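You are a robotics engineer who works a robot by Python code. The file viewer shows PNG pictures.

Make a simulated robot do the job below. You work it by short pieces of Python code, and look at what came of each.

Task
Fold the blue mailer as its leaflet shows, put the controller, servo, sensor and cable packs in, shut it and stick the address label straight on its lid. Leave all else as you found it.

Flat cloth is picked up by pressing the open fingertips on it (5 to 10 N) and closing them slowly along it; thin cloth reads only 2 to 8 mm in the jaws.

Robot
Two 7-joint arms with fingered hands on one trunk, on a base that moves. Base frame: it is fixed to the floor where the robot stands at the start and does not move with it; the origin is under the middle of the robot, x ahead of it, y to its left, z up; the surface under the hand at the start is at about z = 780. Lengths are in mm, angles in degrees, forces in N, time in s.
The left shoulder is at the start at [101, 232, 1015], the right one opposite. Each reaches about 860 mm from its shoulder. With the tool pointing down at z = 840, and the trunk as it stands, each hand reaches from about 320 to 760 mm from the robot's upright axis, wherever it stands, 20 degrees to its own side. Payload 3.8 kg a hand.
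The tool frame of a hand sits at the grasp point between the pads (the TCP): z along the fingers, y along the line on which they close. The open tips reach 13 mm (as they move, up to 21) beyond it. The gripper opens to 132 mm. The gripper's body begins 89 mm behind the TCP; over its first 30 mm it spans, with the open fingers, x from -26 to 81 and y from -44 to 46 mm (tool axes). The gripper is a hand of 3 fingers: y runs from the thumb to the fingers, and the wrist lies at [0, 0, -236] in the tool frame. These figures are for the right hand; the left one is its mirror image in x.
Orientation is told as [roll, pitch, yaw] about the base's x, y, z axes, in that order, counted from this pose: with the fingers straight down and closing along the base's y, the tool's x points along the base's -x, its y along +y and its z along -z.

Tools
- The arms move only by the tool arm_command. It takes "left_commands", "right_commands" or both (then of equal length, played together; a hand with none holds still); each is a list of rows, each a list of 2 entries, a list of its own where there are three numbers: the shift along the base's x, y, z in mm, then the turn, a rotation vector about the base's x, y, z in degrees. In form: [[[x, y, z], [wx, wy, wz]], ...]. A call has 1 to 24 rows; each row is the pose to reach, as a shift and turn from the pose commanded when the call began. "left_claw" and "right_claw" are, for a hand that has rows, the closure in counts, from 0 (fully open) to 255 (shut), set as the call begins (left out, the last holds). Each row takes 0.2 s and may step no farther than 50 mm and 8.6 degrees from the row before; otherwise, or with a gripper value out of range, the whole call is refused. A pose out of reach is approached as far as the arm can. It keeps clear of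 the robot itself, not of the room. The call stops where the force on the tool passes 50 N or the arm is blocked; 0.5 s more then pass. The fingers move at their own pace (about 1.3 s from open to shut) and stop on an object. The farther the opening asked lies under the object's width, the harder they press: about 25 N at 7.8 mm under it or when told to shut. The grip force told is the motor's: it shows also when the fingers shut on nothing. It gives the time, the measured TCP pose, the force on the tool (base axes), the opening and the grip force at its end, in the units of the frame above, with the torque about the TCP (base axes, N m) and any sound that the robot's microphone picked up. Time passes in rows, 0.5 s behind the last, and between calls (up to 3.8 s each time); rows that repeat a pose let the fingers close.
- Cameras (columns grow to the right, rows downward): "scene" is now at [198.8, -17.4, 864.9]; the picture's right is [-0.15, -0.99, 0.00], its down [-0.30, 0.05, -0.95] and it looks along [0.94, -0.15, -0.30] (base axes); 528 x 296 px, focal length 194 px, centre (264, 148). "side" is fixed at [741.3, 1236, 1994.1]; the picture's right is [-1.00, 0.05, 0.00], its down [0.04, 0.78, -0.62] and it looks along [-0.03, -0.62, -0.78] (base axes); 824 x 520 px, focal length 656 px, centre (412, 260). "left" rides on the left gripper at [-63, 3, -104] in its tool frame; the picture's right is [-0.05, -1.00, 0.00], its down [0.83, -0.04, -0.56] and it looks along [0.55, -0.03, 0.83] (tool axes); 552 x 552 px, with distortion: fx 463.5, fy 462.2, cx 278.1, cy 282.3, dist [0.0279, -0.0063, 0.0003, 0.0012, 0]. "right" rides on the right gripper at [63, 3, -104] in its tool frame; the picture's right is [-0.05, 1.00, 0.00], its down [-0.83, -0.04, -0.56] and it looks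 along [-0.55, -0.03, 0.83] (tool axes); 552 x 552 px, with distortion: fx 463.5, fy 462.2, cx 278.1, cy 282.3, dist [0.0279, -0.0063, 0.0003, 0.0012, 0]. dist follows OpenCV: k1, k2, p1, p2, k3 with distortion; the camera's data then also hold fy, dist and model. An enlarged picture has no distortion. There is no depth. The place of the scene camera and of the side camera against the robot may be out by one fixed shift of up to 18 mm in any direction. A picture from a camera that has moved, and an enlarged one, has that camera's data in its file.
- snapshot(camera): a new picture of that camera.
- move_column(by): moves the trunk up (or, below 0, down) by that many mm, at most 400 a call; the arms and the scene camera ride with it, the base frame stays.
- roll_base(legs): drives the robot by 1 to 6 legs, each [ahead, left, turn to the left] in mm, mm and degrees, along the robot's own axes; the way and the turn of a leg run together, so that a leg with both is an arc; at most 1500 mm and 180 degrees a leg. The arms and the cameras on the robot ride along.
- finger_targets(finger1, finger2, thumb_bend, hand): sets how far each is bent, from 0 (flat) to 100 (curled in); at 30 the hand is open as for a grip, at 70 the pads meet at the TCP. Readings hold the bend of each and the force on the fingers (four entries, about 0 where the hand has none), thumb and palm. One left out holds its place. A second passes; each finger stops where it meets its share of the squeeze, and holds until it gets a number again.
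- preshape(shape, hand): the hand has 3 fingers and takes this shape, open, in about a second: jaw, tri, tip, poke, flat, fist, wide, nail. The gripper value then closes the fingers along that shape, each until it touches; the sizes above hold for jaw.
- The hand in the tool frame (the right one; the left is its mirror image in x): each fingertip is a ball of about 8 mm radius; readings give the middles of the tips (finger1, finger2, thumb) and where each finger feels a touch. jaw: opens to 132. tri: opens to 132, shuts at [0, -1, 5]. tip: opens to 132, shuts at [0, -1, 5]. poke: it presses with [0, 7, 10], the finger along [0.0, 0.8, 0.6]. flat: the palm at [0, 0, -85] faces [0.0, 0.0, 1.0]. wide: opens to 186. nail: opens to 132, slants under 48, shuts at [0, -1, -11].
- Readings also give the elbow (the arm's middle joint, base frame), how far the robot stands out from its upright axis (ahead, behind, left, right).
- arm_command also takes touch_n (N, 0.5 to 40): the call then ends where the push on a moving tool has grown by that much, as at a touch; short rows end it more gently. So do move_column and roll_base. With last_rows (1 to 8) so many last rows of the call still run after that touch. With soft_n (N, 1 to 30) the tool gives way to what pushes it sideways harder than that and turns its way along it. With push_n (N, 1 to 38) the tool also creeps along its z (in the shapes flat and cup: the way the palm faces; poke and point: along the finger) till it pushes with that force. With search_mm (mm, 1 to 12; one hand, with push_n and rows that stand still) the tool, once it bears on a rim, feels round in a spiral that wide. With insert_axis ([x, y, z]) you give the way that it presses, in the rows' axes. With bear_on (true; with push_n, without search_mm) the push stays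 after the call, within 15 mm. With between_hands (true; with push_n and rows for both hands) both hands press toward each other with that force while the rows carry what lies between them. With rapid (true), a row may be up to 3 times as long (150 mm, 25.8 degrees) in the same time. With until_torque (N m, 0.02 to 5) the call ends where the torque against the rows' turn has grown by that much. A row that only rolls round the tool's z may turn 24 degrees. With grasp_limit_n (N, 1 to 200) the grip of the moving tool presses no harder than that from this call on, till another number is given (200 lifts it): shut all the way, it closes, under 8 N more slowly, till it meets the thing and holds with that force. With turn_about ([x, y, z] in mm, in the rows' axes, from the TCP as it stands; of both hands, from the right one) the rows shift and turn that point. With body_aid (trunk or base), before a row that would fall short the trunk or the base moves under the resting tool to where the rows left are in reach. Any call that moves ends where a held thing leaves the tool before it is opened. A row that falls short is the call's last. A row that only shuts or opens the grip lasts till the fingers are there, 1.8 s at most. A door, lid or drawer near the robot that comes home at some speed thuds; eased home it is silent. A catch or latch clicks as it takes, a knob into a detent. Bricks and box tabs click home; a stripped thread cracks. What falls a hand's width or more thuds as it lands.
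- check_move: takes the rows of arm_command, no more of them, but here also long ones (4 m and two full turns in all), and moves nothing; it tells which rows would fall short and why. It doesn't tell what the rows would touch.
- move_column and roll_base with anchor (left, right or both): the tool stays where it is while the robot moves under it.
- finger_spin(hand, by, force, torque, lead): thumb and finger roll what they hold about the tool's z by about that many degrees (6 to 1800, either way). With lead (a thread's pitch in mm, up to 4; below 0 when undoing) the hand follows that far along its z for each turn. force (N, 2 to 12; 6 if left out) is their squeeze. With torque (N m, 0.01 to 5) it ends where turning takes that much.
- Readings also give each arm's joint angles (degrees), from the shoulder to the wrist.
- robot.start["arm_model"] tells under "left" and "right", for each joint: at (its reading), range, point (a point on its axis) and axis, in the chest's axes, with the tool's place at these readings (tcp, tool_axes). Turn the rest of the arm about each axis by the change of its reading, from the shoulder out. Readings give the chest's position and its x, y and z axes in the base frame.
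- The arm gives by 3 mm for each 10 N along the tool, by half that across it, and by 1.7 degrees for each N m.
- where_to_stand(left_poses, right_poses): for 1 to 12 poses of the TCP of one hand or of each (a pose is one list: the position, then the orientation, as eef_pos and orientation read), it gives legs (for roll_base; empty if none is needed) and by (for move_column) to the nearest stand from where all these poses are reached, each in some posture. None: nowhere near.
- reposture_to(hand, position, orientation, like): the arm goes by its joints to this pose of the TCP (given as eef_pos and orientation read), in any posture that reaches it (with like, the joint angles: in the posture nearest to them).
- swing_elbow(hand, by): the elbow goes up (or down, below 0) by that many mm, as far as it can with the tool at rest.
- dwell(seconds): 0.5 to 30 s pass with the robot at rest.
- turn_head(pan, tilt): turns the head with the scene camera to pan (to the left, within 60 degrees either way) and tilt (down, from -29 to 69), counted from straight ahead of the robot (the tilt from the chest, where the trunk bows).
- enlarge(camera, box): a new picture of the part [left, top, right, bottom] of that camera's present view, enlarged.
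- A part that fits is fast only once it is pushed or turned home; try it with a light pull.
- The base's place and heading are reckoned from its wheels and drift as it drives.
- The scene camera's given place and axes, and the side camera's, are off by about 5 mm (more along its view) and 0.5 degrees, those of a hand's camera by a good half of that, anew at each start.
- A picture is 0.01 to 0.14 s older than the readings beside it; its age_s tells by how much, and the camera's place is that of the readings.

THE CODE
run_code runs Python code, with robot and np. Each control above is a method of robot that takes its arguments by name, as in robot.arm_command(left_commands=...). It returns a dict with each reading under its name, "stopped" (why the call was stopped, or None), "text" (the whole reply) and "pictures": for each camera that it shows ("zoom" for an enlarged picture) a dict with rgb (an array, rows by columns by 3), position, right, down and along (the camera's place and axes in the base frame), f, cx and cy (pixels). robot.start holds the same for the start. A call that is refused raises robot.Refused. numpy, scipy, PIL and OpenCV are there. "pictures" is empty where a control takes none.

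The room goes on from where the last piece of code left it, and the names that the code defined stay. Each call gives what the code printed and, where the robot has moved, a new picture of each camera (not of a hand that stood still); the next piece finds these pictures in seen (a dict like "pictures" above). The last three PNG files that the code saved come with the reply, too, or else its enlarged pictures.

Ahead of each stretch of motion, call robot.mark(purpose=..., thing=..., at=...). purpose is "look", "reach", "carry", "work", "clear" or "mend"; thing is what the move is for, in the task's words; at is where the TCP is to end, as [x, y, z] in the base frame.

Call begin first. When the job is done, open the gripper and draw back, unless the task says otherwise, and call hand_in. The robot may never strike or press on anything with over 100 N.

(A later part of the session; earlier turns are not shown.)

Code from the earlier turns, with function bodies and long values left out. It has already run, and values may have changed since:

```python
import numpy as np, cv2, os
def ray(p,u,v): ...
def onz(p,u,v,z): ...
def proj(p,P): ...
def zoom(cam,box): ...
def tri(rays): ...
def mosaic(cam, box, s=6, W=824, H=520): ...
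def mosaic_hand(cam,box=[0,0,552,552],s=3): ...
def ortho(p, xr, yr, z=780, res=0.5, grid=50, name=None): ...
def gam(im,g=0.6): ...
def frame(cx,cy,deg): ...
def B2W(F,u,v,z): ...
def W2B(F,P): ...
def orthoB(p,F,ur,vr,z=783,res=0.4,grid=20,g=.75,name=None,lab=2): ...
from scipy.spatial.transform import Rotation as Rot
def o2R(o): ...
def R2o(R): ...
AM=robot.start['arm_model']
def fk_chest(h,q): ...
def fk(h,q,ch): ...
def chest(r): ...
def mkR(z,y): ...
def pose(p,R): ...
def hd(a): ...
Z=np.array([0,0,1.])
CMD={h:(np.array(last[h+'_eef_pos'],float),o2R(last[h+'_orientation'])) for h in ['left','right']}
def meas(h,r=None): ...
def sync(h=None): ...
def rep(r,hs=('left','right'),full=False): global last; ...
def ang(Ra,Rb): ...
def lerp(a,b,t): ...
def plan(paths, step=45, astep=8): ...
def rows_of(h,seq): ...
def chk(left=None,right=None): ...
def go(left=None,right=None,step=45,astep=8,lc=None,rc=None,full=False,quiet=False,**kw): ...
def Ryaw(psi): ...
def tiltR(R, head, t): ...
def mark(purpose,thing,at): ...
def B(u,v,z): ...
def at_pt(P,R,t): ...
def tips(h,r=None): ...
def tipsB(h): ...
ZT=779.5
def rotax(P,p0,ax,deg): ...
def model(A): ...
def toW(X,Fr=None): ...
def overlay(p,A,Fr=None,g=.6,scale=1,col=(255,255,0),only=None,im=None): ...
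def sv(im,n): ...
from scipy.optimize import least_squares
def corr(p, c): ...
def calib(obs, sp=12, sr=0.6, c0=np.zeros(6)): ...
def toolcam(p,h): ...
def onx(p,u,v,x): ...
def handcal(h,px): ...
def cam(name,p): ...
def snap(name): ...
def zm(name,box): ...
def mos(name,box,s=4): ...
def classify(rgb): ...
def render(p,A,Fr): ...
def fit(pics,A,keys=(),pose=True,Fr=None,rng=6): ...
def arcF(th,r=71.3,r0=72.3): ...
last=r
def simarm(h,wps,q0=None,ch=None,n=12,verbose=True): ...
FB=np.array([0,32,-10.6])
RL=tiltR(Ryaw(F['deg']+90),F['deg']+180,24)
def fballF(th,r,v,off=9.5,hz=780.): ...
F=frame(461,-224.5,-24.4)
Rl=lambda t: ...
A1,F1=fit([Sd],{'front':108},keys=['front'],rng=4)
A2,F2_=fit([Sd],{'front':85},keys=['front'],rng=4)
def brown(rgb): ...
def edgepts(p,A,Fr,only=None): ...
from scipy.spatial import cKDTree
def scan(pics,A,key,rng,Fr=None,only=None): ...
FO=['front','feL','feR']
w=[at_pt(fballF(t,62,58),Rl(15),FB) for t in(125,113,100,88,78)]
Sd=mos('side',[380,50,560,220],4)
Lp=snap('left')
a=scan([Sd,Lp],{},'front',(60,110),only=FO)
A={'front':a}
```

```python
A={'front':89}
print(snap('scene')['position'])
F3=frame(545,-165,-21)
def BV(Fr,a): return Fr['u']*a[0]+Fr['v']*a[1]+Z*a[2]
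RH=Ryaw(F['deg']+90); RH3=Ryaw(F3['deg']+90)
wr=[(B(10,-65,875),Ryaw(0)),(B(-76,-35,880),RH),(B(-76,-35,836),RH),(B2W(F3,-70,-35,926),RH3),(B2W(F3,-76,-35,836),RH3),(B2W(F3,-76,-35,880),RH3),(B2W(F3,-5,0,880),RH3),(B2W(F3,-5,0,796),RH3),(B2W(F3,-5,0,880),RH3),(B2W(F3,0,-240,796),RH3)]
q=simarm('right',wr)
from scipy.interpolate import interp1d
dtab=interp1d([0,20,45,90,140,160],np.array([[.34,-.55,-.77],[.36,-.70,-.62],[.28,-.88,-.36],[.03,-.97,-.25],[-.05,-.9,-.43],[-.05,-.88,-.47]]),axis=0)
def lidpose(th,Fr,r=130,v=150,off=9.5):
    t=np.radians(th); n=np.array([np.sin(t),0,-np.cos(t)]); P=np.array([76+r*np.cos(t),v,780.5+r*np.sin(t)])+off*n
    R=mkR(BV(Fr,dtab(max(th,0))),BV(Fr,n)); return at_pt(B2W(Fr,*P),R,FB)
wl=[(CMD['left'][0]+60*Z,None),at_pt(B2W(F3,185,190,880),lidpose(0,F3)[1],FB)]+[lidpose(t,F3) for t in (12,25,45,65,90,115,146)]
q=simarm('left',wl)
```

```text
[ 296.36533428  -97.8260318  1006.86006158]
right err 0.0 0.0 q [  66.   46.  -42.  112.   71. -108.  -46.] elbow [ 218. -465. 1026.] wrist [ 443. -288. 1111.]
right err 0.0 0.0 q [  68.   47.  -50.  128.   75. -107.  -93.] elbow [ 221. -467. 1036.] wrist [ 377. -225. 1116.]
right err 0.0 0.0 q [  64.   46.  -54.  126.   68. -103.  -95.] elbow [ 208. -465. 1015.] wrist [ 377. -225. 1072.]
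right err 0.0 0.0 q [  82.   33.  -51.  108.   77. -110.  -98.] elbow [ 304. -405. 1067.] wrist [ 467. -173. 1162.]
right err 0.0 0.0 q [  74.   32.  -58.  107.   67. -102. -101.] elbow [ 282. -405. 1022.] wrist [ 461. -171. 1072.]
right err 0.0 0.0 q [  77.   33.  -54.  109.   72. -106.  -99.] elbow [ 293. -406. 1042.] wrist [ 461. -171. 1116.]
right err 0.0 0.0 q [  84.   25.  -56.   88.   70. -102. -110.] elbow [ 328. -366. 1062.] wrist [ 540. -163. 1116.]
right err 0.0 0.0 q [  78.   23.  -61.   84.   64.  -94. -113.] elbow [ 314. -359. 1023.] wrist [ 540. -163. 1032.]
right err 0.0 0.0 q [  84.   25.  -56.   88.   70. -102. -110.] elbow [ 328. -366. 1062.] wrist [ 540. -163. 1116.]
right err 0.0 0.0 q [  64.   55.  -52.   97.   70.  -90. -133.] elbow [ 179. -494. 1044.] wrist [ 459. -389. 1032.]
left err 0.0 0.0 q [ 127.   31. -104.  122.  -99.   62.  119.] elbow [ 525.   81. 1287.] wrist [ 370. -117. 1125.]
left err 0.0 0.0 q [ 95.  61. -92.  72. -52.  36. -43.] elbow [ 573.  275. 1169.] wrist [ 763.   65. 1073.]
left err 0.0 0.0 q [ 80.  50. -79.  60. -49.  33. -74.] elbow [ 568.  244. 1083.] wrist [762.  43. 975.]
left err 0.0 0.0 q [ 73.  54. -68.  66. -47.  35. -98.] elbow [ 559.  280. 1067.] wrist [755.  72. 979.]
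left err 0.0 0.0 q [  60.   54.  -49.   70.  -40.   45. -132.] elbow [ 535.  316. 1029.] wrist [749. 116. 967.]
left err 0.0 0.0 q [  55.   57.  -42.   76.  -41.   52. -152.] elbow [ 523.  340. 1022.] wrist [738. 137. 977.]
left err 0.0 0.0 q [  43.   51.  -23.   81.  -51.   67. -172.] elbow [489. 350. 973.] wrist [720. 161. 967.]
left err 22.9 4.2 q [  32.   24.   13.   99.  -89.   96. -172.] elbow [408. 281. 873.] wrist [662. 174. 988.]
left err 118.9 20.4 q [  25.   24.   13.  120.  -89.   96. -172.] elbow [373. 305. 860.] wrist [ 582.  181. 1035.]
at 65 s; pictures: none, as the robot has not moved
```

```python
def simswing(h,q,by,ch=None):
    ch=ch or chest(last); q=np.array(q,float); rg=np.array(AM[h]['range']); p0,R_0,pts,_=fk(h,q,ch); z0=pts[3][2]
    for i in range(200):
        p,R,pts,axs=fk(h,q,ch)
        if abs(pts[3][2]-z0)>=abs(by): break
        J=np.vstack([np.cross(axs,p-pts).T/300,axs.T]); n=np.linalg.svd(J)[2][-1]
        dz=sum(n[k]*np.cross(axs[k],pts[3]-pts[k])[2] for k in range(3))
        qn=q+n*np.sign(dz*by)*1.0+np.degrees(np.linalg.pinv(J)@np.r_[(p0-p)/300,Rot.from_matrix(R_0@R.T).as_rotvec()])
        if (qn<rg[:,0]).any() or (qn>rg[:,1]).any(): break
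        q=qn
    print('swing',q.round(),fk(h,q,ch)[2][3].round()); return q
q=simarm('right',wr[:8],verbose=False); q=simswing('right',q,-70); simarm('right',[(B2W(F3,-5,0,810),RH3),(B2W(F3,0,-228,800),RH3)],q0=q)
TB=np.array([0,-32.4,-12.2])
def lidpose(th,Fr,r=126,v=150,off=9.5,tb=None):
    t=np.radians(th); n=np.array([np.sin(t),0,-np.cos(t)]); P=np.array([76+r*np.cos(t),v,780.5+r*np.sin(t)])+off*n
    R=mkR(BV(Fr,dtab(max(th,0))),-BV(Fr,n)); return at_pt(B2W(Fr,*P),R,TB if tb is None else tb)
wl=[(CMD['left'][0]+60*Z,None),at_pt(B2W(F3,185,190,860),lidpose(0,F3)[1],TB)]+[lidpose(t,F3) for t in (12,25,45,65,90,115,146)]
q=simarm('left',wl)
print(R2o(wl[1][1]),ang(wl[0][1] if wl[0][1] is not None else CMD['left'][1],wl[1][1]))
```

```text
swing [  65.   11.  -39.   83.   41. -110. -125.] [ 291. -308.  953.]
right err 0.0 0.0 q [  66.   12.  -38.   84.   42. -112. -124.] elbow [ 295. -309.  957.] wrist [ 540. -163. 1046.]
right err 0.0 0.0 q [  52.   38.  -26.   96.   51. -109. -142.] elbow [ 182. -439.  955.] wrist [ 463. -378. 1036.]
left err 0.0 0.0 q [ 127.   31. -104.  122.  -99.   62.  119.] elbow [ 525.   81. 1287.] wrist [ 370. -117. 1125.]
left err 0.0 0.0 q [ 92.  59. -91.  70. -52.  36. 136.] elbow [ 574.  271. 1154.] wrist [ 764.   63. 1052.]
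left err 0.0 0.0 q [ 80.  50. -79.  61. -51.  33. 107.] elbow [ 568.  246. 1082.] wrist [759.  43. 973.]
left err 0.0 0.0 q [ 72.  54. -67.  67. -49.  35.  83.] elbow [ 558.  282. 1065.] wrist [752.  72. 976.]
left err 0.0 0.0 q [ 59.  54. -48.  71. -41.  44.  49.] elbow [ 534.  317. 1025.] wrist [746. 116. 964.]
left err 0.0 0.0 q [ 54.  56. -41.  76. -42.  52.  28.] elbow [ 521.  339. 1018.] wrist [736. 137. 973.]
left err 0.0 0.0 q [ 47.  56. -34.  81. -41.  61.   2.] elbow [501. 360. 999.] wrist [720. 160. 962.]
left err 0.0 0.0 q [ 39.  60. -30.  92. -49.  60. -16.] elbow [478. 393. 997.] wrist [680. 175. 963.]
left err 0.0 0.0 q [ 32.  59. -28.  97. -58.  61. -44.] elbow [453. 409. 980.] wrist [646. 185. 935.]
[  40.02181757    0.         -169.27639704] 131.75528780211397
at 65 s; pictures: none, as the robot has not moved
```

```python
def unload(h):
    # estimate the commanded pose of a loaded hand
    p,R=meas(h); f=np.array(last[h+'_wrist_force']); z=R[:,2]; fa=z*(f@z)
    CMD[h]=(p-0.38*fa-0.5*(f-fa),R)
unload('right')
RW=lidpose(0,F3)[1]
pl=CMD['left']; pw=at_pt(B2W(F3,178,190,865),RW,TB)
mid=lerp(pl,pw,.45); mid=(mid[0]+70*Z,mid[1])
wl=[(pl[0]+50*Z+8*F['u']+10*F['v'],pl[1]),mid,pw,pw]
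wr=[(B(35,-75,840),Ryaw(F['deg']+10)),(B(0,-60,890),Ryaw(F['deg']+62)),(B(-76,-35,888),RH),(B(-76,-35,862),RH)]
chk(left=wl,right=wr)
mark('reach','blue mailer',B(-76,-35,834))
r=go(left=wl,right=wr,step=[25,45,45,15],rc=165,full=True)
Sd=mos('side',[330,50,580,220],4); A1,F1=fit([Sd],A,rng=2)
sv(overlay(snap('right'),A,F1,scale=1.5),'o1.png')
```

```text
chk: every row is in reach
left joints allow a turn about the tool's z of: [320.0, -90.0] | right joints allow a turn about the tool's z of: [270.0, -80.0]
L p [785.8, -83.2, 875.9] o [39.7, 0.4, -168.8] F [-0.3, 0.4, 0.4] M [-0.03, -0.01, 0.04] open 48.2 ff [0.0, 0.0, 0.0, 0.1, 0.1, 0.0] d [ 0.5  0.3 -0.6]
   tips [[-12.2, 31.4, -10.9], [12.1, 32.0, -10.4], [-0.3, -32.4, -12.4]] bend [59.0, 59.0, 42.0] q [93.4, 61.3, -92.7, 74.2, -54.2, 33.6, 138.9] elbow [574.0, 278.1, 1166.7]
R p [372.9, -226.1, 858.8] o [-0.2, 0.5, 65.9] F [-0.2, 0.6, 0.6] M [0.0, 0.0, -0.01] open 46.0 ff [0.1, 0.0, 0.1, 0.0, 0.0, 0.1] d [-4.4 -1.1 -3.2]
   tips [[11.6, 31.1, 5.2], [-11.8, 30.8, 5.7], [0.1, -31.7, 3.8]] bend [56.0, 56.0, 56.0] q [73.0, 50.8, -59.6, 128.9, 75.0, -98.3, -90.9] elbow [222.5, -481.4, 1060.9]
F [ 460.5 -224.5] -24.4 {}
at 70 s; pictures: scene, right, left, side, o1.png
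```

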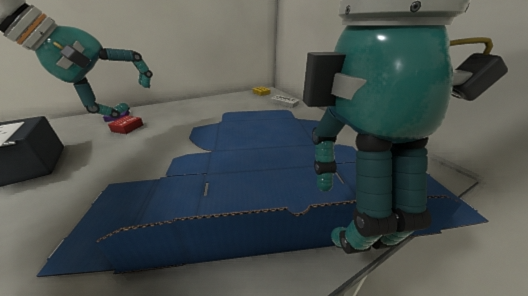

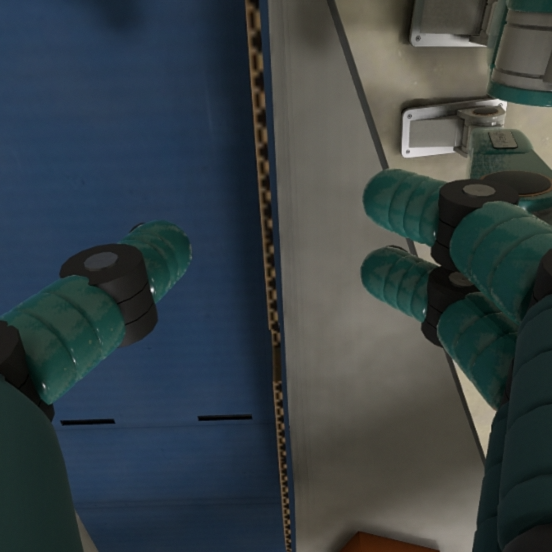

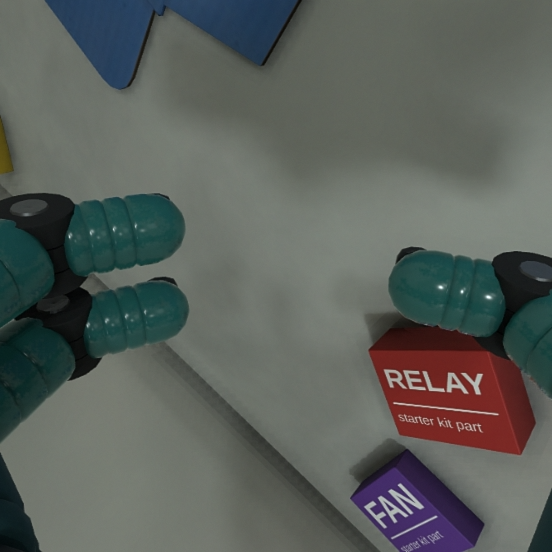

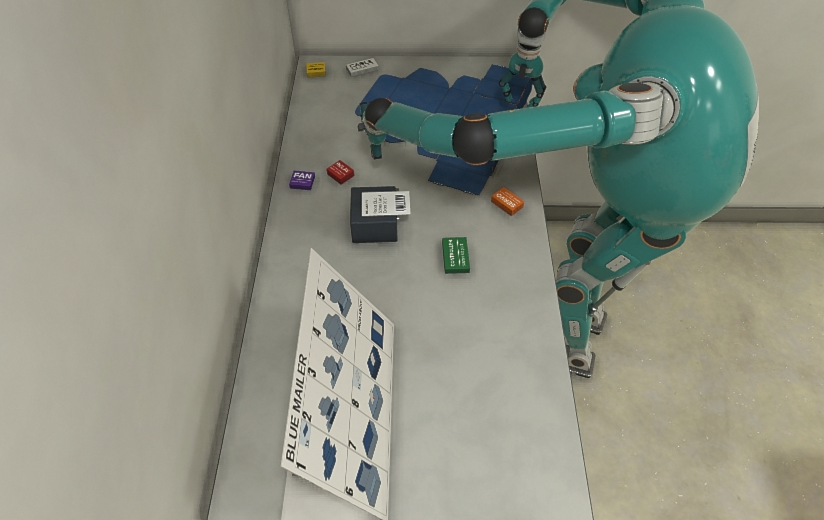

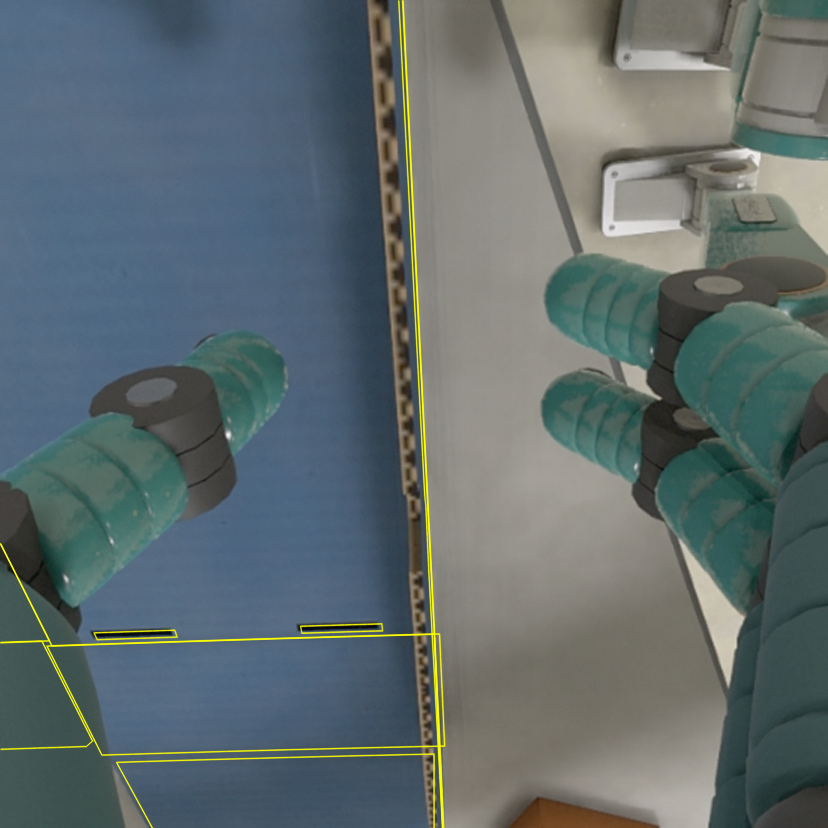

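```python
F=F1; sync('right')
mark('reach','blue mailer',B(-75,-35,835))
r=go(right=[(B(-75,-35,835),RH)],step=10,rc=200,quiet=True)
r=go(right=[CMD['right']]*2,rc=255,grasp_limit_n=14,quiet=True)
w=[(B(-72,-33,860),RH),lerp((B(-62,-35,915),RH),(B2W(F3,-60,-35,925),RH3),.35),(B2W(F3,-60,-35,925),tiltR(RH3,F3['deg'],6))]
mark('carry','blue mailer',w[-1][0])
r=go(right=w,step=14,full=True)
Cm=mos('scene',[0,40,400,296],3); sv(gam(Cm['rgb']),'o1.png')
sv(overlay(snap('left'),A,F3,scale=1.5),'o2.png')
```

```text
right joints allow a turn about the tool's z of: [270.0, -80.0]
R p [378.9, -225.4, 835.5] o [0.2, 0.0, 65.9] F [-0.2, -0.5, 0.4] M [0.03, -0.04, 0.03] open 27.5 ff [0.0, 0.0, 0.1, 0.0, 0.0, 0.0] d [ 1.2 -0.   0.5]
right joints allow a turn about the tool's z of: [270.0, -80.0]
R p [378.7, -225.3, 835.4] o [0.2, 0.0, 65.9] F [-0.4, -0.1, -0.6] M [0.0, 0.01, -0.02] open 0.3 ff [6.2, 6.2, 0.0, 0.0, 12.2, 0.0] d [1.  0.1 0.4]
right joints allow a turn about the tool's z of: [270.0, -70.0]
L p [785.5, -83.3, 875.6] o [39.7, 0.4, -168.9] F [-0.2, -0.5, 0.3] M [0.0, 0.03, -0.01] open 48.2 ff [0.0, 0.1, 0.0, 0.0, 0.0, 0.0] d [ 0.2  0.2 -0.9]
   tips [[-12.2, 31.4, -10.9], [12.1, 32.0, -10.4], [-0.3, -32.4, -12.4]] bend [59.0, 59.0, 42.0] q [93.2, 61.1, -92.6, 74.0, -54.1, 33.7, 138.7] elbow [572.6, 281.1, 1160.6]
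R p [478.5, -176.1, 925.2] o [5.9, -0.1, 69.4] F [0.2, -1.8, -0.9] M [-0.02, 0.0, -0.08] open 0.4 ff [7.7, 5.0, 0.0, 0.0, 12.8, 0.0] d [2.1 0.1 0.2]
   tips [[12.0, 10.0, 5.4], [-12.1, 9.1, 3.8], [0.4, -6.5, 4.5]] bend [69.0, 70.0, 70.0] q [91.2, 36.9, -62.0, 100.5, 89.3, -99.6, -102.0] elbow [317.1, -417.4, 1120.5]
at 76 s; pictures: scene, right, side, o1.png, o2.png
```

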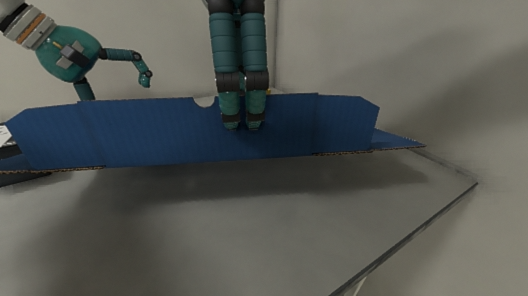

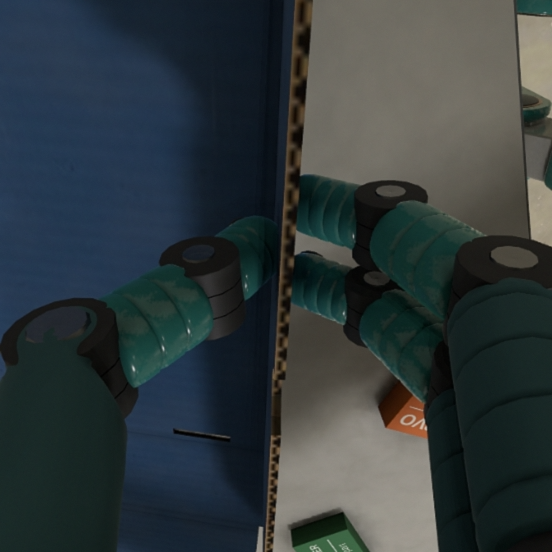

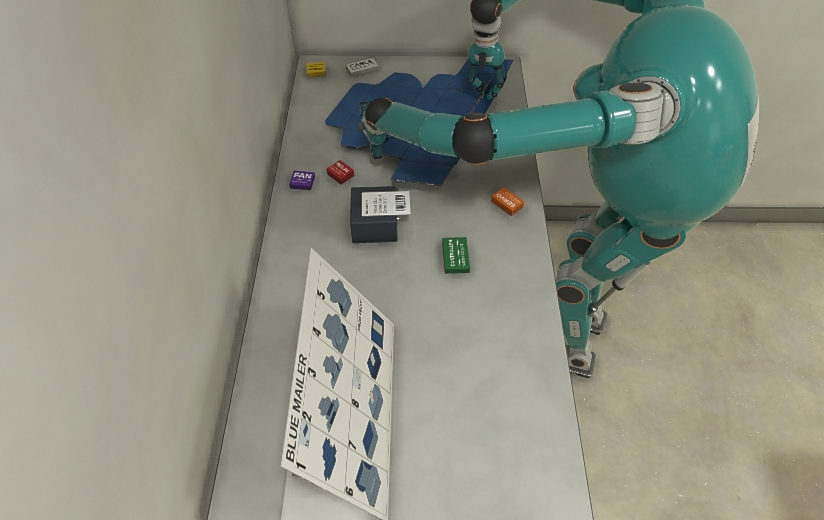

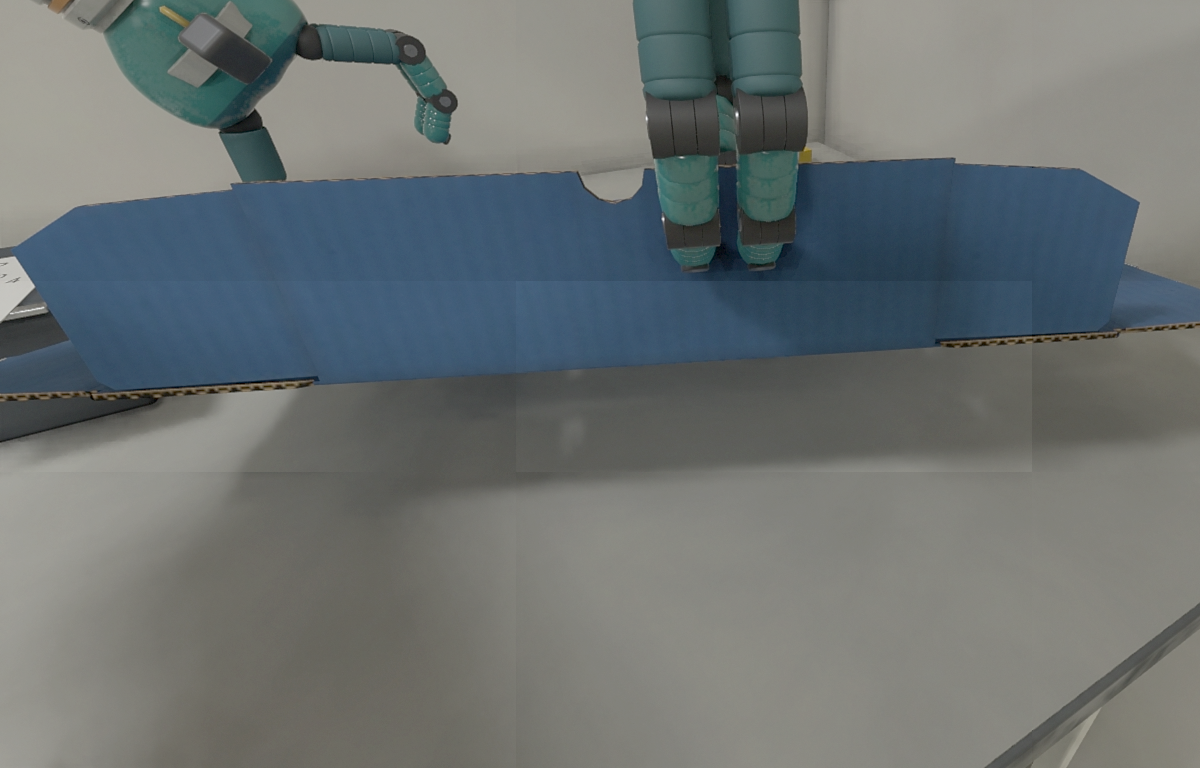

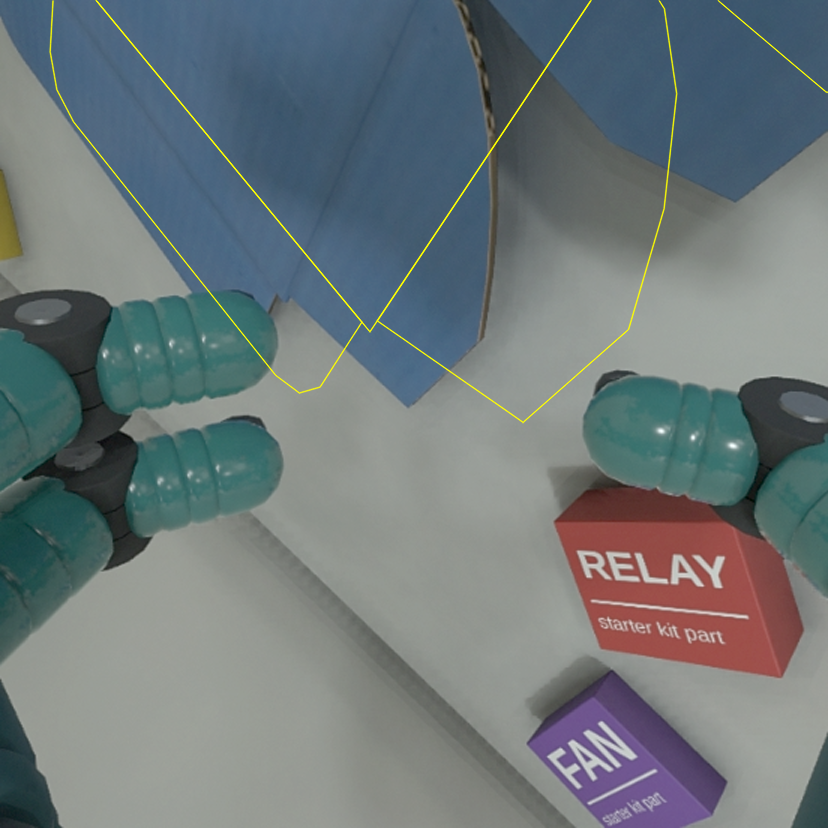

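```python
Lp=snap('left'); Sd=mos('side',[310,50,530,200],5)
sv(gam(Sd['rgb']),'o1.png')
def posefit(obs,x0,Ak=(),A0={}):
    # obs: (pic, panel, vertex index, pixel); x: cx,cy,deg,pitch,roll,dz + angles
    def W_(x,pan,i):
        A2=dict(A0); A2.update(dict(zip(Ak,x[6:]))); X=model(A2)[pan][i]-[0,0,ZT]
        X=Rot.from_euler('yx',[x[3],x[4]],degrees=True).apply(X)+[0,0,ZT+x[5]]
        return toW(X,frame(*x[:3]))[0]
    f=lambda x:np.concatenate([(proj(p,W_(x,pan,i))[0]-px)*np.linalg.norm(W_(x,pan,i)-p['position'])/p['f'] for p,pan,i,px in obs]+[(x-x0)*0.02])
    o=least_squares(f,np.array(x0,float)); print(o.x.round(1),o.fun[:2*len(obs)].round(1)); return o.x,W_
ob=[(Lp,'wL',4,np.array([484,338])/1.5),(Lp,'wL',5,np.array([410,406])/1.5),(Lp,'wL',6,np.array([289,298])/1.5),(Lp,'beL',3,np.array([735,201])/1.5),(Lp,'beL',4,np.array([612,143])/1.5)]
x,W_=posefit(ob,np.array([540,-170,-24,11.5,0,72]))
for pan,i in (('wL',3),('wL',4),('wL',5),('tuck',3),('beL',3)): print(pan,i,W_(x,pan,i).round(1),proj(Sd,W_(x,pan,i)).round())
```

```text
[ 554.9 -174.5  -26.     9.    -1.4   59.7] [-0.6  0.3  0.6  0.3 -0.1 -0.5 -0.  -0.9  0.3  0.9]
wL 3 [ 787.8 -114.   808.1] [[300. 480.]]
wL 4 [ 821.8 -111.8  803. ] [[236. 492.]]
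wL 5 [ 868.8 -134.9  794.8] [[151. 477.]]
tuck 3 [ 915.4 -260.3  781.7] [[ 75. 347.]]
beL 3 [754.4 -63.1 815.6] [[363. 533.]]
at 76 s; pictures: o1.png
```

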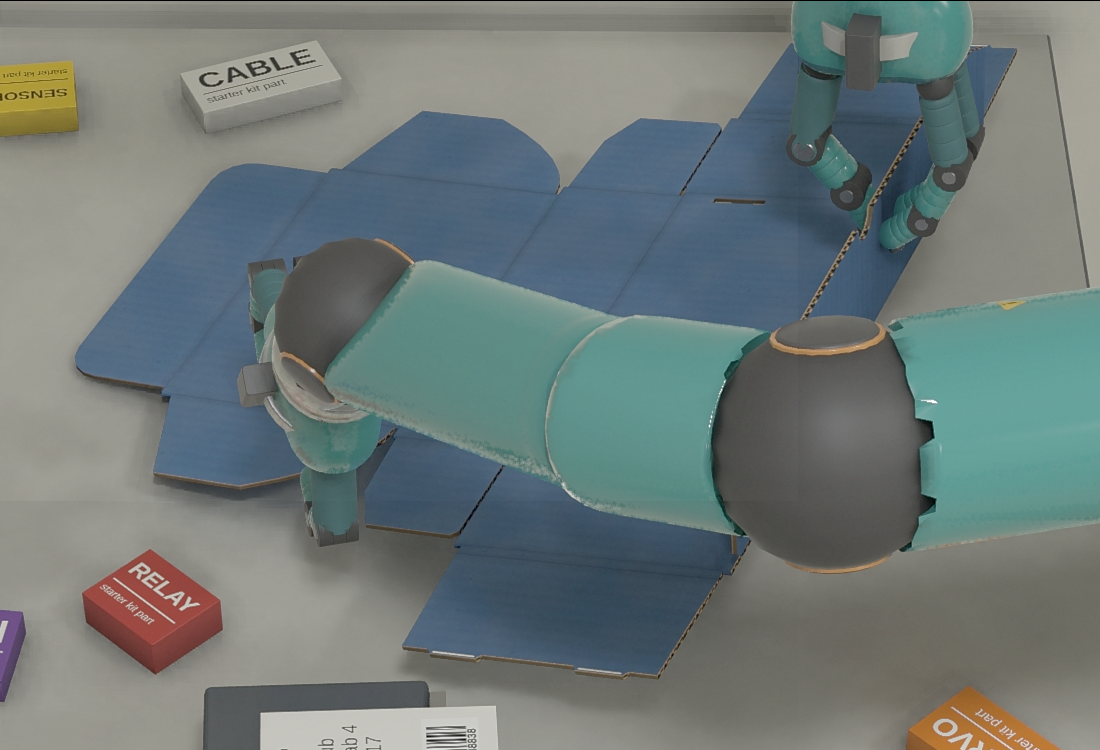

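```python
ob2=ob+[(Sd,'wL',4,(242,486)),(Sd,'wL',5,(154,472)),(Sd,'wR',5,(422,112)),(Sd,'wR',4,(502,120)),(Sd,'beL',3,(368,526)),(Sd,'iL',2,(403,648)),(Sd,'iL',1,(659,676)),(Sd,'beR',4,(640,119)),(Sd,'iR',1,(1017,48)),(Sd,'lid',1,(163,396))]
x,W_=posefit(ob2,np.r_[x,2,2,-2,-2],Ak=('back','lid','sL','sR'),A0=A)
for pan,i in (('wL',3),('wL',4),('wL',5),('tuck',3),('tuck',4),('beL',3),('base',0),('iL',1),('iL',2)): print(pan,i,W_(x,pan,i).round(1))
```

```text
[ 551.  -168.4  -26.5   15.1   -0.9   68.5   15.4  -13.3    3.7    3.3] [ -1.6   1.9   0.8   0.7   0.4  -2.8   2.4   0.2  -0.6   1.1   0.9  -1.3
   3.    0.8   5.2  -2.2   4.5  -4.1   0.7  -1.5  -0.5   0.1  -0.9   0.3
 -18.2   7.5   2.3  -0.4   3.   -0.9]
wL 3 [ 783.7 -109.6  819.6]
wL 4 [ 817.4 -107.6  812.5]
wL 5 [ 863.5 -130.8  800.6]
tuck 3 [ 907.6 -256.1  780.1]
tuck 4 [ 834.3 -402.8  782.7]
beL 3 [751.  -58.5 826.8]
base 0 [539.5 -28.1 867.2]
iL 1 [614.9 105.1 872.9]
iL 2 [736.4  43.7 836.2]
at 76 s; pictures: none, as the robot has not moved
```

```python
ob2[12]=(Sd,'beR',3,(640,119))
x,W_=posefit(ob2,np.r_[x[:3],11,0,70,2,2,-2,-2],Ak=('back','lid','sL','sR'),A0=A)
for pan,i in (('wL',3),('wL',4),('wL',5),('tuck',3),('tuck',4),('beL',3),('base',0),('iL',1),('iL',2)): print(pan,i,W_(x,pan,i).round(1))
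for (a,b) in ((ob2[0],ob2[5]),(ob2[1],ob2[6]),(ob2[3],ob2[9])): print(tri([ray(a[0],*a[3]),ray(b[0],*b[3])]))
print(tips('left'))
```

```text
[ 5.541e+02 -1.726e+02 -2.620e+01  1.480e+01 -6.000e-01  7.570e+01
  2.200e+00  2.400e+00 -4.000e-01 -2.000e-01] [-1.   0.8  0.3  0.7 -0.1 -1.5  0.5 -0.5  0.1  0.2 -0.7  0.9  0.7  1.2
  0.6 -0.1  0.4  0.1 -0.5 -0.5  0.2 -0.1  0.2 -0.  -0.2 -0.1 -0.9  0.1
 -0.2 -1.3]
wL 3 [ 785.2 -111.8  813.4]
wL 4 [ 819.2 -109.6  807.9]
wL 5 [ 865.9 -132.7  798.5]
tuck 3 [ 911.8 -257.9  782.1]
tuck 4 [ 839.5 -405.1  783.7]
beL 3 [752.2 -60.9 823.2]
base 0 [541.5 -32.5 874.9]
iL 1 [613.5 102.5 870.8]
iL 2 [735.7  42.1 834.8]
(array([ 817.96654081, -109.12539514,  808.59457799]), [0.7822607886927322, 0.7822607886925713])
(array([ 866.36036748, -134.12668987,  798.11994584]), [0.5834370296945046, 0.5834370296947842])
(array([752.25167734, -60.92933343, 822.95899114]), [0.5691931314435585, 0.5691931314436071])
[[ 776.64438148 -102.56181516  903.95790009]
 [ 800.63958619  -98.65005621  904.12610566]
 [ 778.95783667  -51.10801739  864.44265467]]
at 76 s; pictures: none, as the robot has not moved
```

```python
F4=frame(547.2,-169.9,-26.2)
d0=-(np.sin(np.radians(30))*hd(125)+np.cos(np.radians(30))*Z); RW=mkR(d0,-hd(95))
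wl=[at_pt([790,-80,830],RW,TB),at_pt([794,-90,800],RW,TB),at_pt([799,-126,800],RW,TB)]
simarm('left',wl); chk(left=wl)
mark('reach','blue mailer',wl[-1][0])
r=go(left=wl,step=12,quiet=True); print(tips('left').round(1))
sv(gam(snap('left')['rgb']),'o1.png')
```

```text
left err 0.0 0.0 q [ 104.   48. -112.   71.  -76.   28.  158.] elbow [ 578.  196. 1187.] wrist [ 724.  -18. 1038.]
left err 0.0 0.0 q [ 100.   44. -111.   65.  -75.   27.  156.] elbow [ 577.  180. 1161.] wrist [ 728.  -28. 1008.]
left err 0.0 0.0 q [  99.   38. -108.   56.  -72.   31.  152.] elbow [ 571.  147. 1145.] wrist [ 733.  -64. 1008.]
chk: every row is in reach
left joints allow a turn about the tool's z of: [320.0, -20.0]
L p [799.7, -159.7, 803.6] o [25.4, 16.5, -174.8] F [-0.9, 0.8, -0.1] M [0.0, 0.01, 0.01] open 48.2 ff [0.0, 0.0, 0.0, 0.0, 0.1, 0.0] d [-1.5  0.7  0.7]
[[ 783.6 -185.   822.5]
 [ 806.9 -183.6  829.2]
 [ 797.  -125.2  800.9]]
at 79 s; pictures: scene, left, side, o1.png
```

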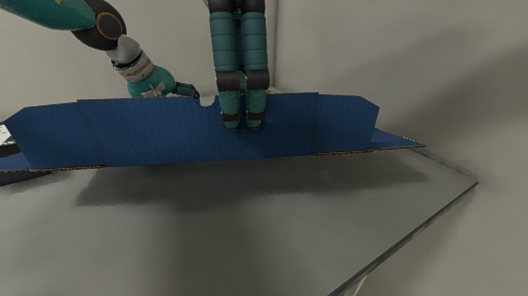

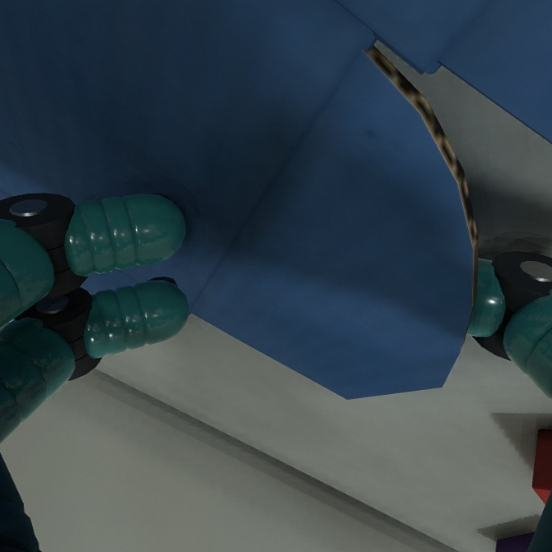

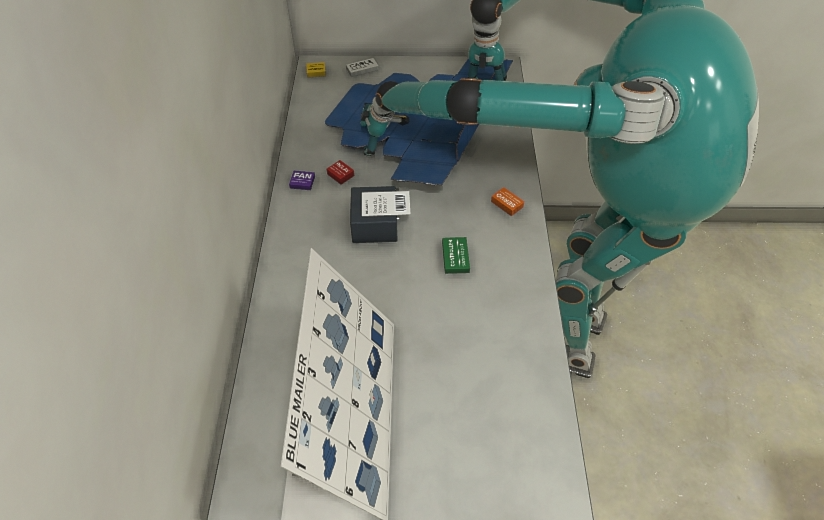

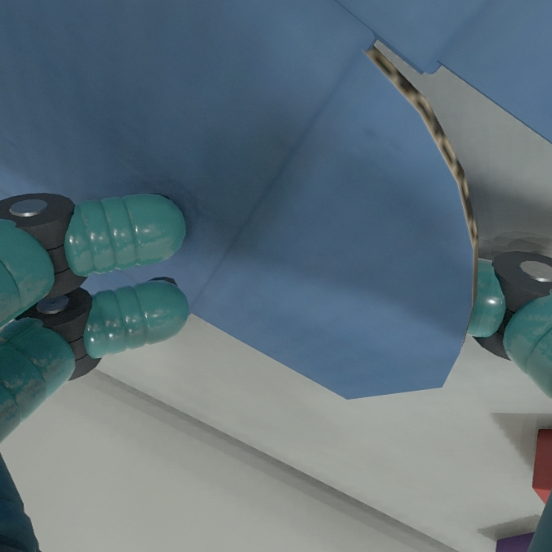

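```python
F=F4; RH=Ryaw(F['deg']+90)
w=[(B(-70,-35,880),tiltR(RH,F['deg'],3)),(B(-78,-35,848),RH),(B(-79,-35,836),RH)]
mark('carry','blue mailer',w[-1][0])
r=go(right=w,step=14,quiet=True)
mark('reach','blue mailer',B(-12,-35,796))
r=go(right=[CMD['right'],(B(-78,-35,850),RH),(B(-76,-35,882),RH)],step=[9,9,20],rc=195,quiet=True)
r=go(right=[(B(-45,-35,886),RH),(B(-14,-35,862),RH),(B(-12,-35,815),RH)],step=25,rc=238,quiet=True)
r=go(right=[(B(-12,-35,796),RH)],step=5,quiet=True)
r=go(right=[CMD['right']]*3,push_n=24,bear_on=True,full=True); unload('right')
Sd=mos('side',[310,50,560,220],4); A1,F1=fit([Sd],dict(A,back=10,lid=3),keys=['back','lid','wL'],rng=4)
sv(overlay(Sd,A1,F1),'o1.png'); sv(overlay(snap('left'),A1,F1,scale=1.5),'o2.png')
```

```text
right joints allow a turn about the tool's z of: [270.0, -80.0]
R p [461.0, -166.7, 835.6] o [0.0, -0.1, 64.0] F [0.0, 0.0, -0.1] M [0.03, 0.02, -0.01] open 1.0 ff [6.6, 6.8, 0.0, 0.0, 13.0, 0.0] d [ 0.1 -0.3 -0.4]
right joints allow a turn about the tool's z of: [270.0, -80.0]
R p [465.1, -167.8, 883.1] o [0.0, 0.0, 64.0] F [-1.0, 0.4, -0.1] M [0.0, -0.01, -0.03] open 32.1 ff [0.0, 0.0, 0.0, 0.1, 0.0, 0.0] d [ 1.5 -0.1  1.1]
right joints allow a turn about the tool's z of: [290.0, -70.0]
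R p [523.7, -197.3, 816.7] o [0.1, 0.0, 64.0] F [0.1, -0.4, -0.2] M [0.02, 0.01, -0.02] open 9.5 ff [0.0, 0.0, 0.0, 0.1, 0.0, 0.0] d [ 2.7 -1.3  1.7]
right joints allow a turn about the tool's z of: [290.0, -70.0]
R p [521.7, -196.1, 799.5] o [-0.1, 0.1, 64.0] F [-0.1, -0.2, 2.9] M [-0.03, -0.05, -0.02] open 9.1 ff [0.0, 0.1, 0.1, 0.0, 3.5, 0.1] d [ 0.7 -0.1  3.5]
right joints allow a turn about the tool's z of: [300.0, -70.0]
L p [798.6, -159.4, 801.7] o [25.6, 16.4, -174.8] F [0.1, 0.5, -1.3] M [-0.06, 0.01, -0.07] open 48.6 ff [0.1, 0.1, 0.0, 0.0, 1.5, 0.0] d [-2.6  1.  -1.2]
   tips [[-12.2, 31.4, -10.9], [12.1, 32.0, -10.4], [-0.5, -34.0, -8.7]] bend [59.0, 59.0, 43.0] q [100.5, 38.0, -110.3, 58.0, -72.2, 29.1, 154.2] elbow [572.8, 144.3, 1147.6]
R p [522.4, -197.4, 796.8] o [-0.5, -0.1, 63.9] F [-4.4, -2.9, 24.8] M [-0.1, 0.09, -0.04] open 11.0 ff [7.5, 6.4, 0.0, 0.0, 10.8, 0.0] d [0. 0. 0.]
   tips [[11.7, 12.4, 5.3], [-11.7, 12.6, 4.6], [0.3, -13.4, 4.4]] bend [68.0, 68.0, 67.0] q [82.8, 32.5, -70.7, 89.7, 72.6, -86.0, -105.1] elbow [308.1, -402.4, 1061.5]
F [ 552.2 -172.2] -26.95 {'back': np.float64(6.0), 'lid': np.float64(3.0), 'wL': np.float64(13.0)}
at 87 s; pictures: scene, right, side, o1.png, o2.png
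```

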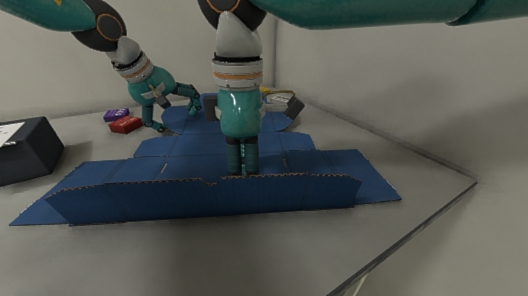

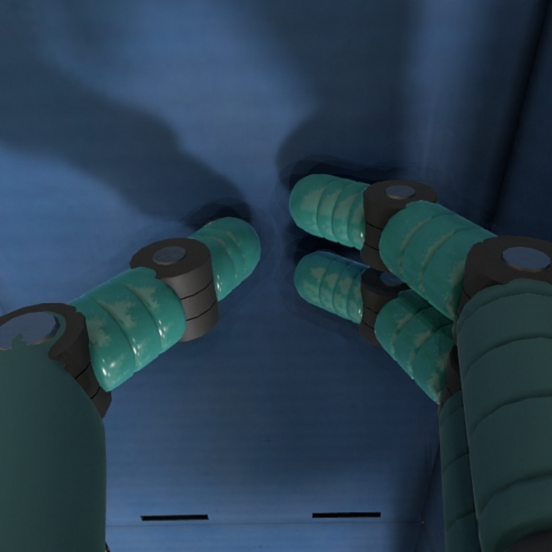

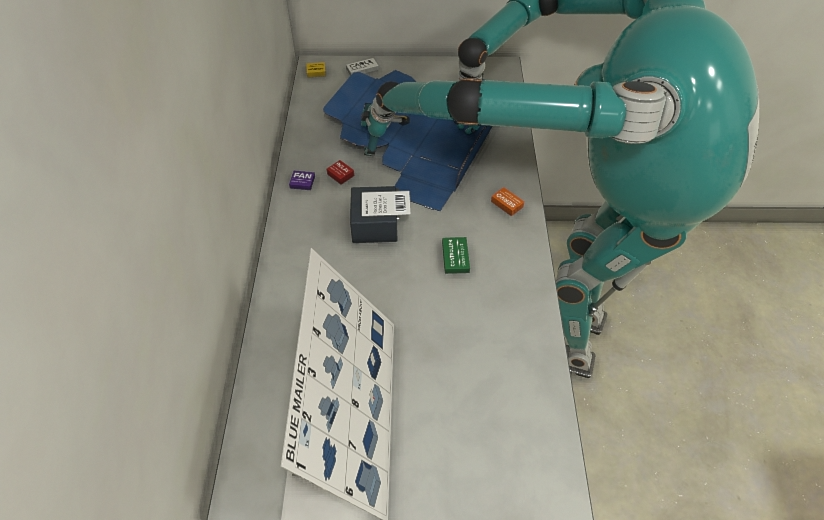

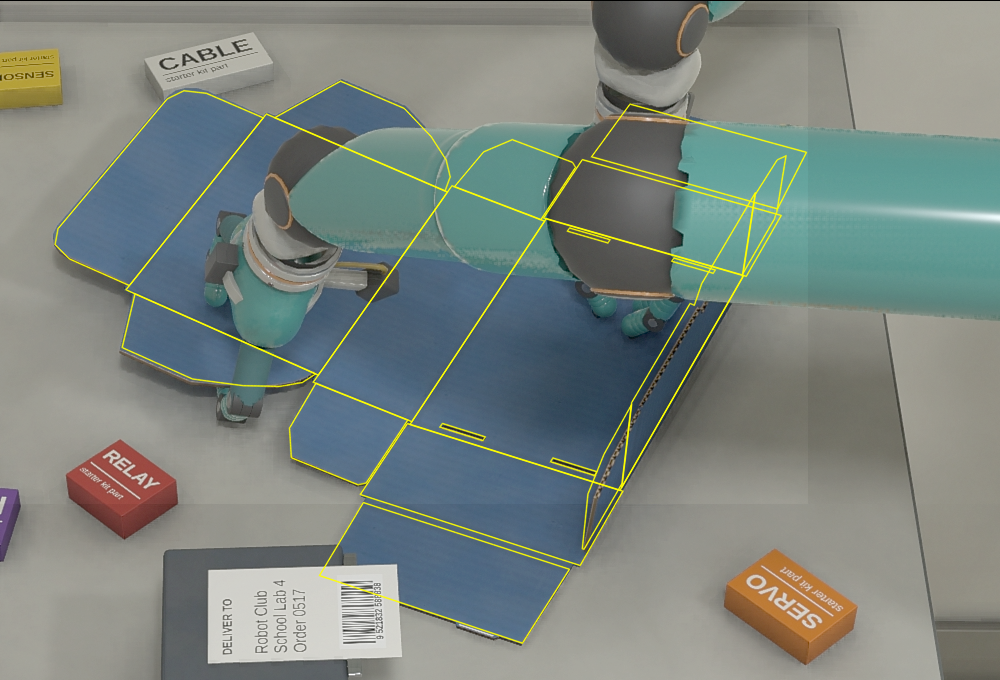

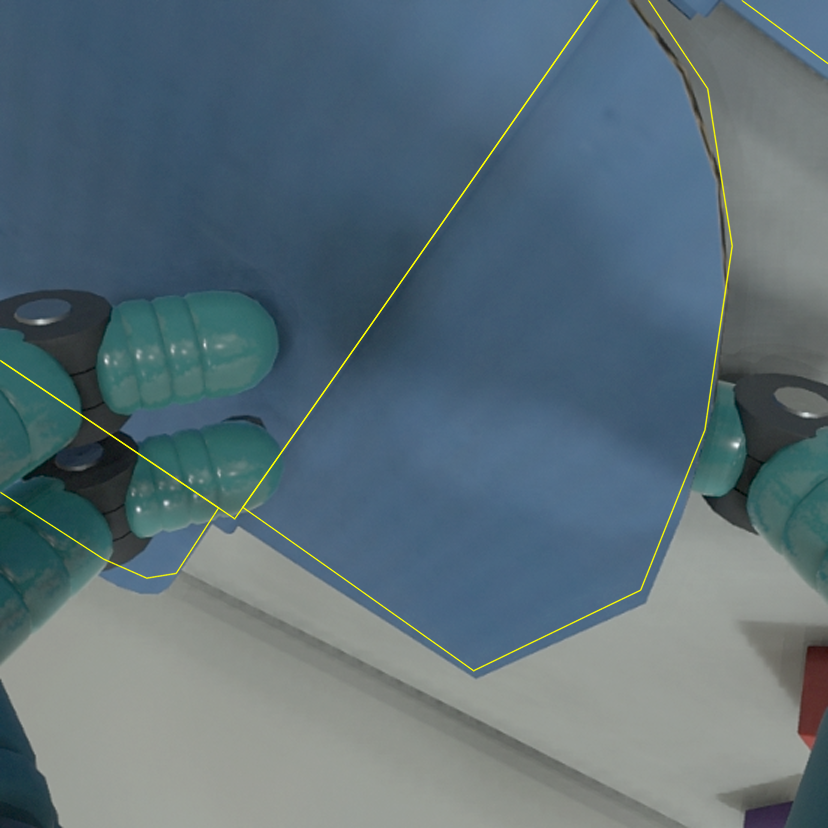

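```python
F=F1; A['front']=87
TB=np.array([0,-33,-11.])
wl=[lerp(CMD['left'],lidpose(18,F,v=146),.5)]+[lidpose(t,F,v=v) for t,v in((21,142),(27,136),(34,129),(42,123),(50,120))]
simarm('left',wl[-2:]); chk(left=wl); print([np.round(W2B(F,p+R@TB)) for p,R in [CMD['left']]+wl])
mark('work','blue mailer',wl[-1][0])
r=go(left=wl+[wl[-1]]*2,step=12,astep=6,full=True)
Sd=mos('side',[310,30,560,220],4); Cm=mos('scene',[0,30,420,240],2)
A1,F1=fit([Sd,Cm],dict(A,back=46,lid=4,wL=8),keys=['back','lid','wL'],rng=4)
sv(overlay(Sd,A1,F1),'o1.png'); sv(np.hstack([overlay(snap('left'),A1,F1)[:420],overlay(Cm,A1,F1)]),'o2.png')
```

```text
left err 0.0 0.0 q [ 68.  45. -51.  57. -44.  51.  50.] elbow [ 549.  249. 1028.] wrist [770.  57. 968.]
left err 0.0 0.0 q [ 66.  46. -48.  60. -43.  54.  40.] elbow [ 545.  260. 1022.] wrist [766.  66. 968.]
chk: every row is in reach
[array([199., 153., 799.]), array([199., 151., 804.]), array([197., 142., 817.]), array([193., 136., 829.]), array([186., 129., 843.]), array([176., 123., 858.]), array([164., 120., 871.])]
left joints allow a turn about the tool's z of: [220.0, -180.0]
L p [724.1, -149.2, 885.4] o [57.5, 49.9, 143.6] F [2.9, 2.3, -1.7] M [-0.11, 0.04, 0.07] open 48.3 ff [0.1, 0.0, 0.0, 0.0, 4.5, 0.0] d [0.7 2.  0.4]
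   tips [[-12.2, 31.4, -10.9], [12.1, 32.0, -10.4], [0.5, -32.2, -9.7]] bend [59.0, 59.0, 43.0] q [65.5, 46.9, -49.3, 61.2, -41.3, 52.3, 39.9] elbow [547.3, 265.0, 1021.9]
R p [523.1, -196.7, 793.3] o [-0.1, -0.2, 64.0] F [-4.4, -0.1, 22.7] M [-0.02, 0.05, 0.01] open 9.1 ff [8.9, 8.0, 0.0, 0.0, 6.5, 0.1] d [-1.5 -0.8  5.9]
   tips [[11.9, 6.1, 2.3], [-11.9, 5.4, 2.2], [0.6, -5.9, 0.3]] bend [71.0, 71.0, 73.0] q [82.6, 32.4, -70.8, 89.5, 72.6, -85.9, -105.2] elbow [307.3, -399.5, 1058.1]
F [ 553.7 -171.9] -27.28 {'back': np.float64(54.0), 'lid': np.float64(-2.0), 'wL': np.float64(6.0)}
at 91 s; pictures: scene, right, left, side, o1.png, o2.png
```

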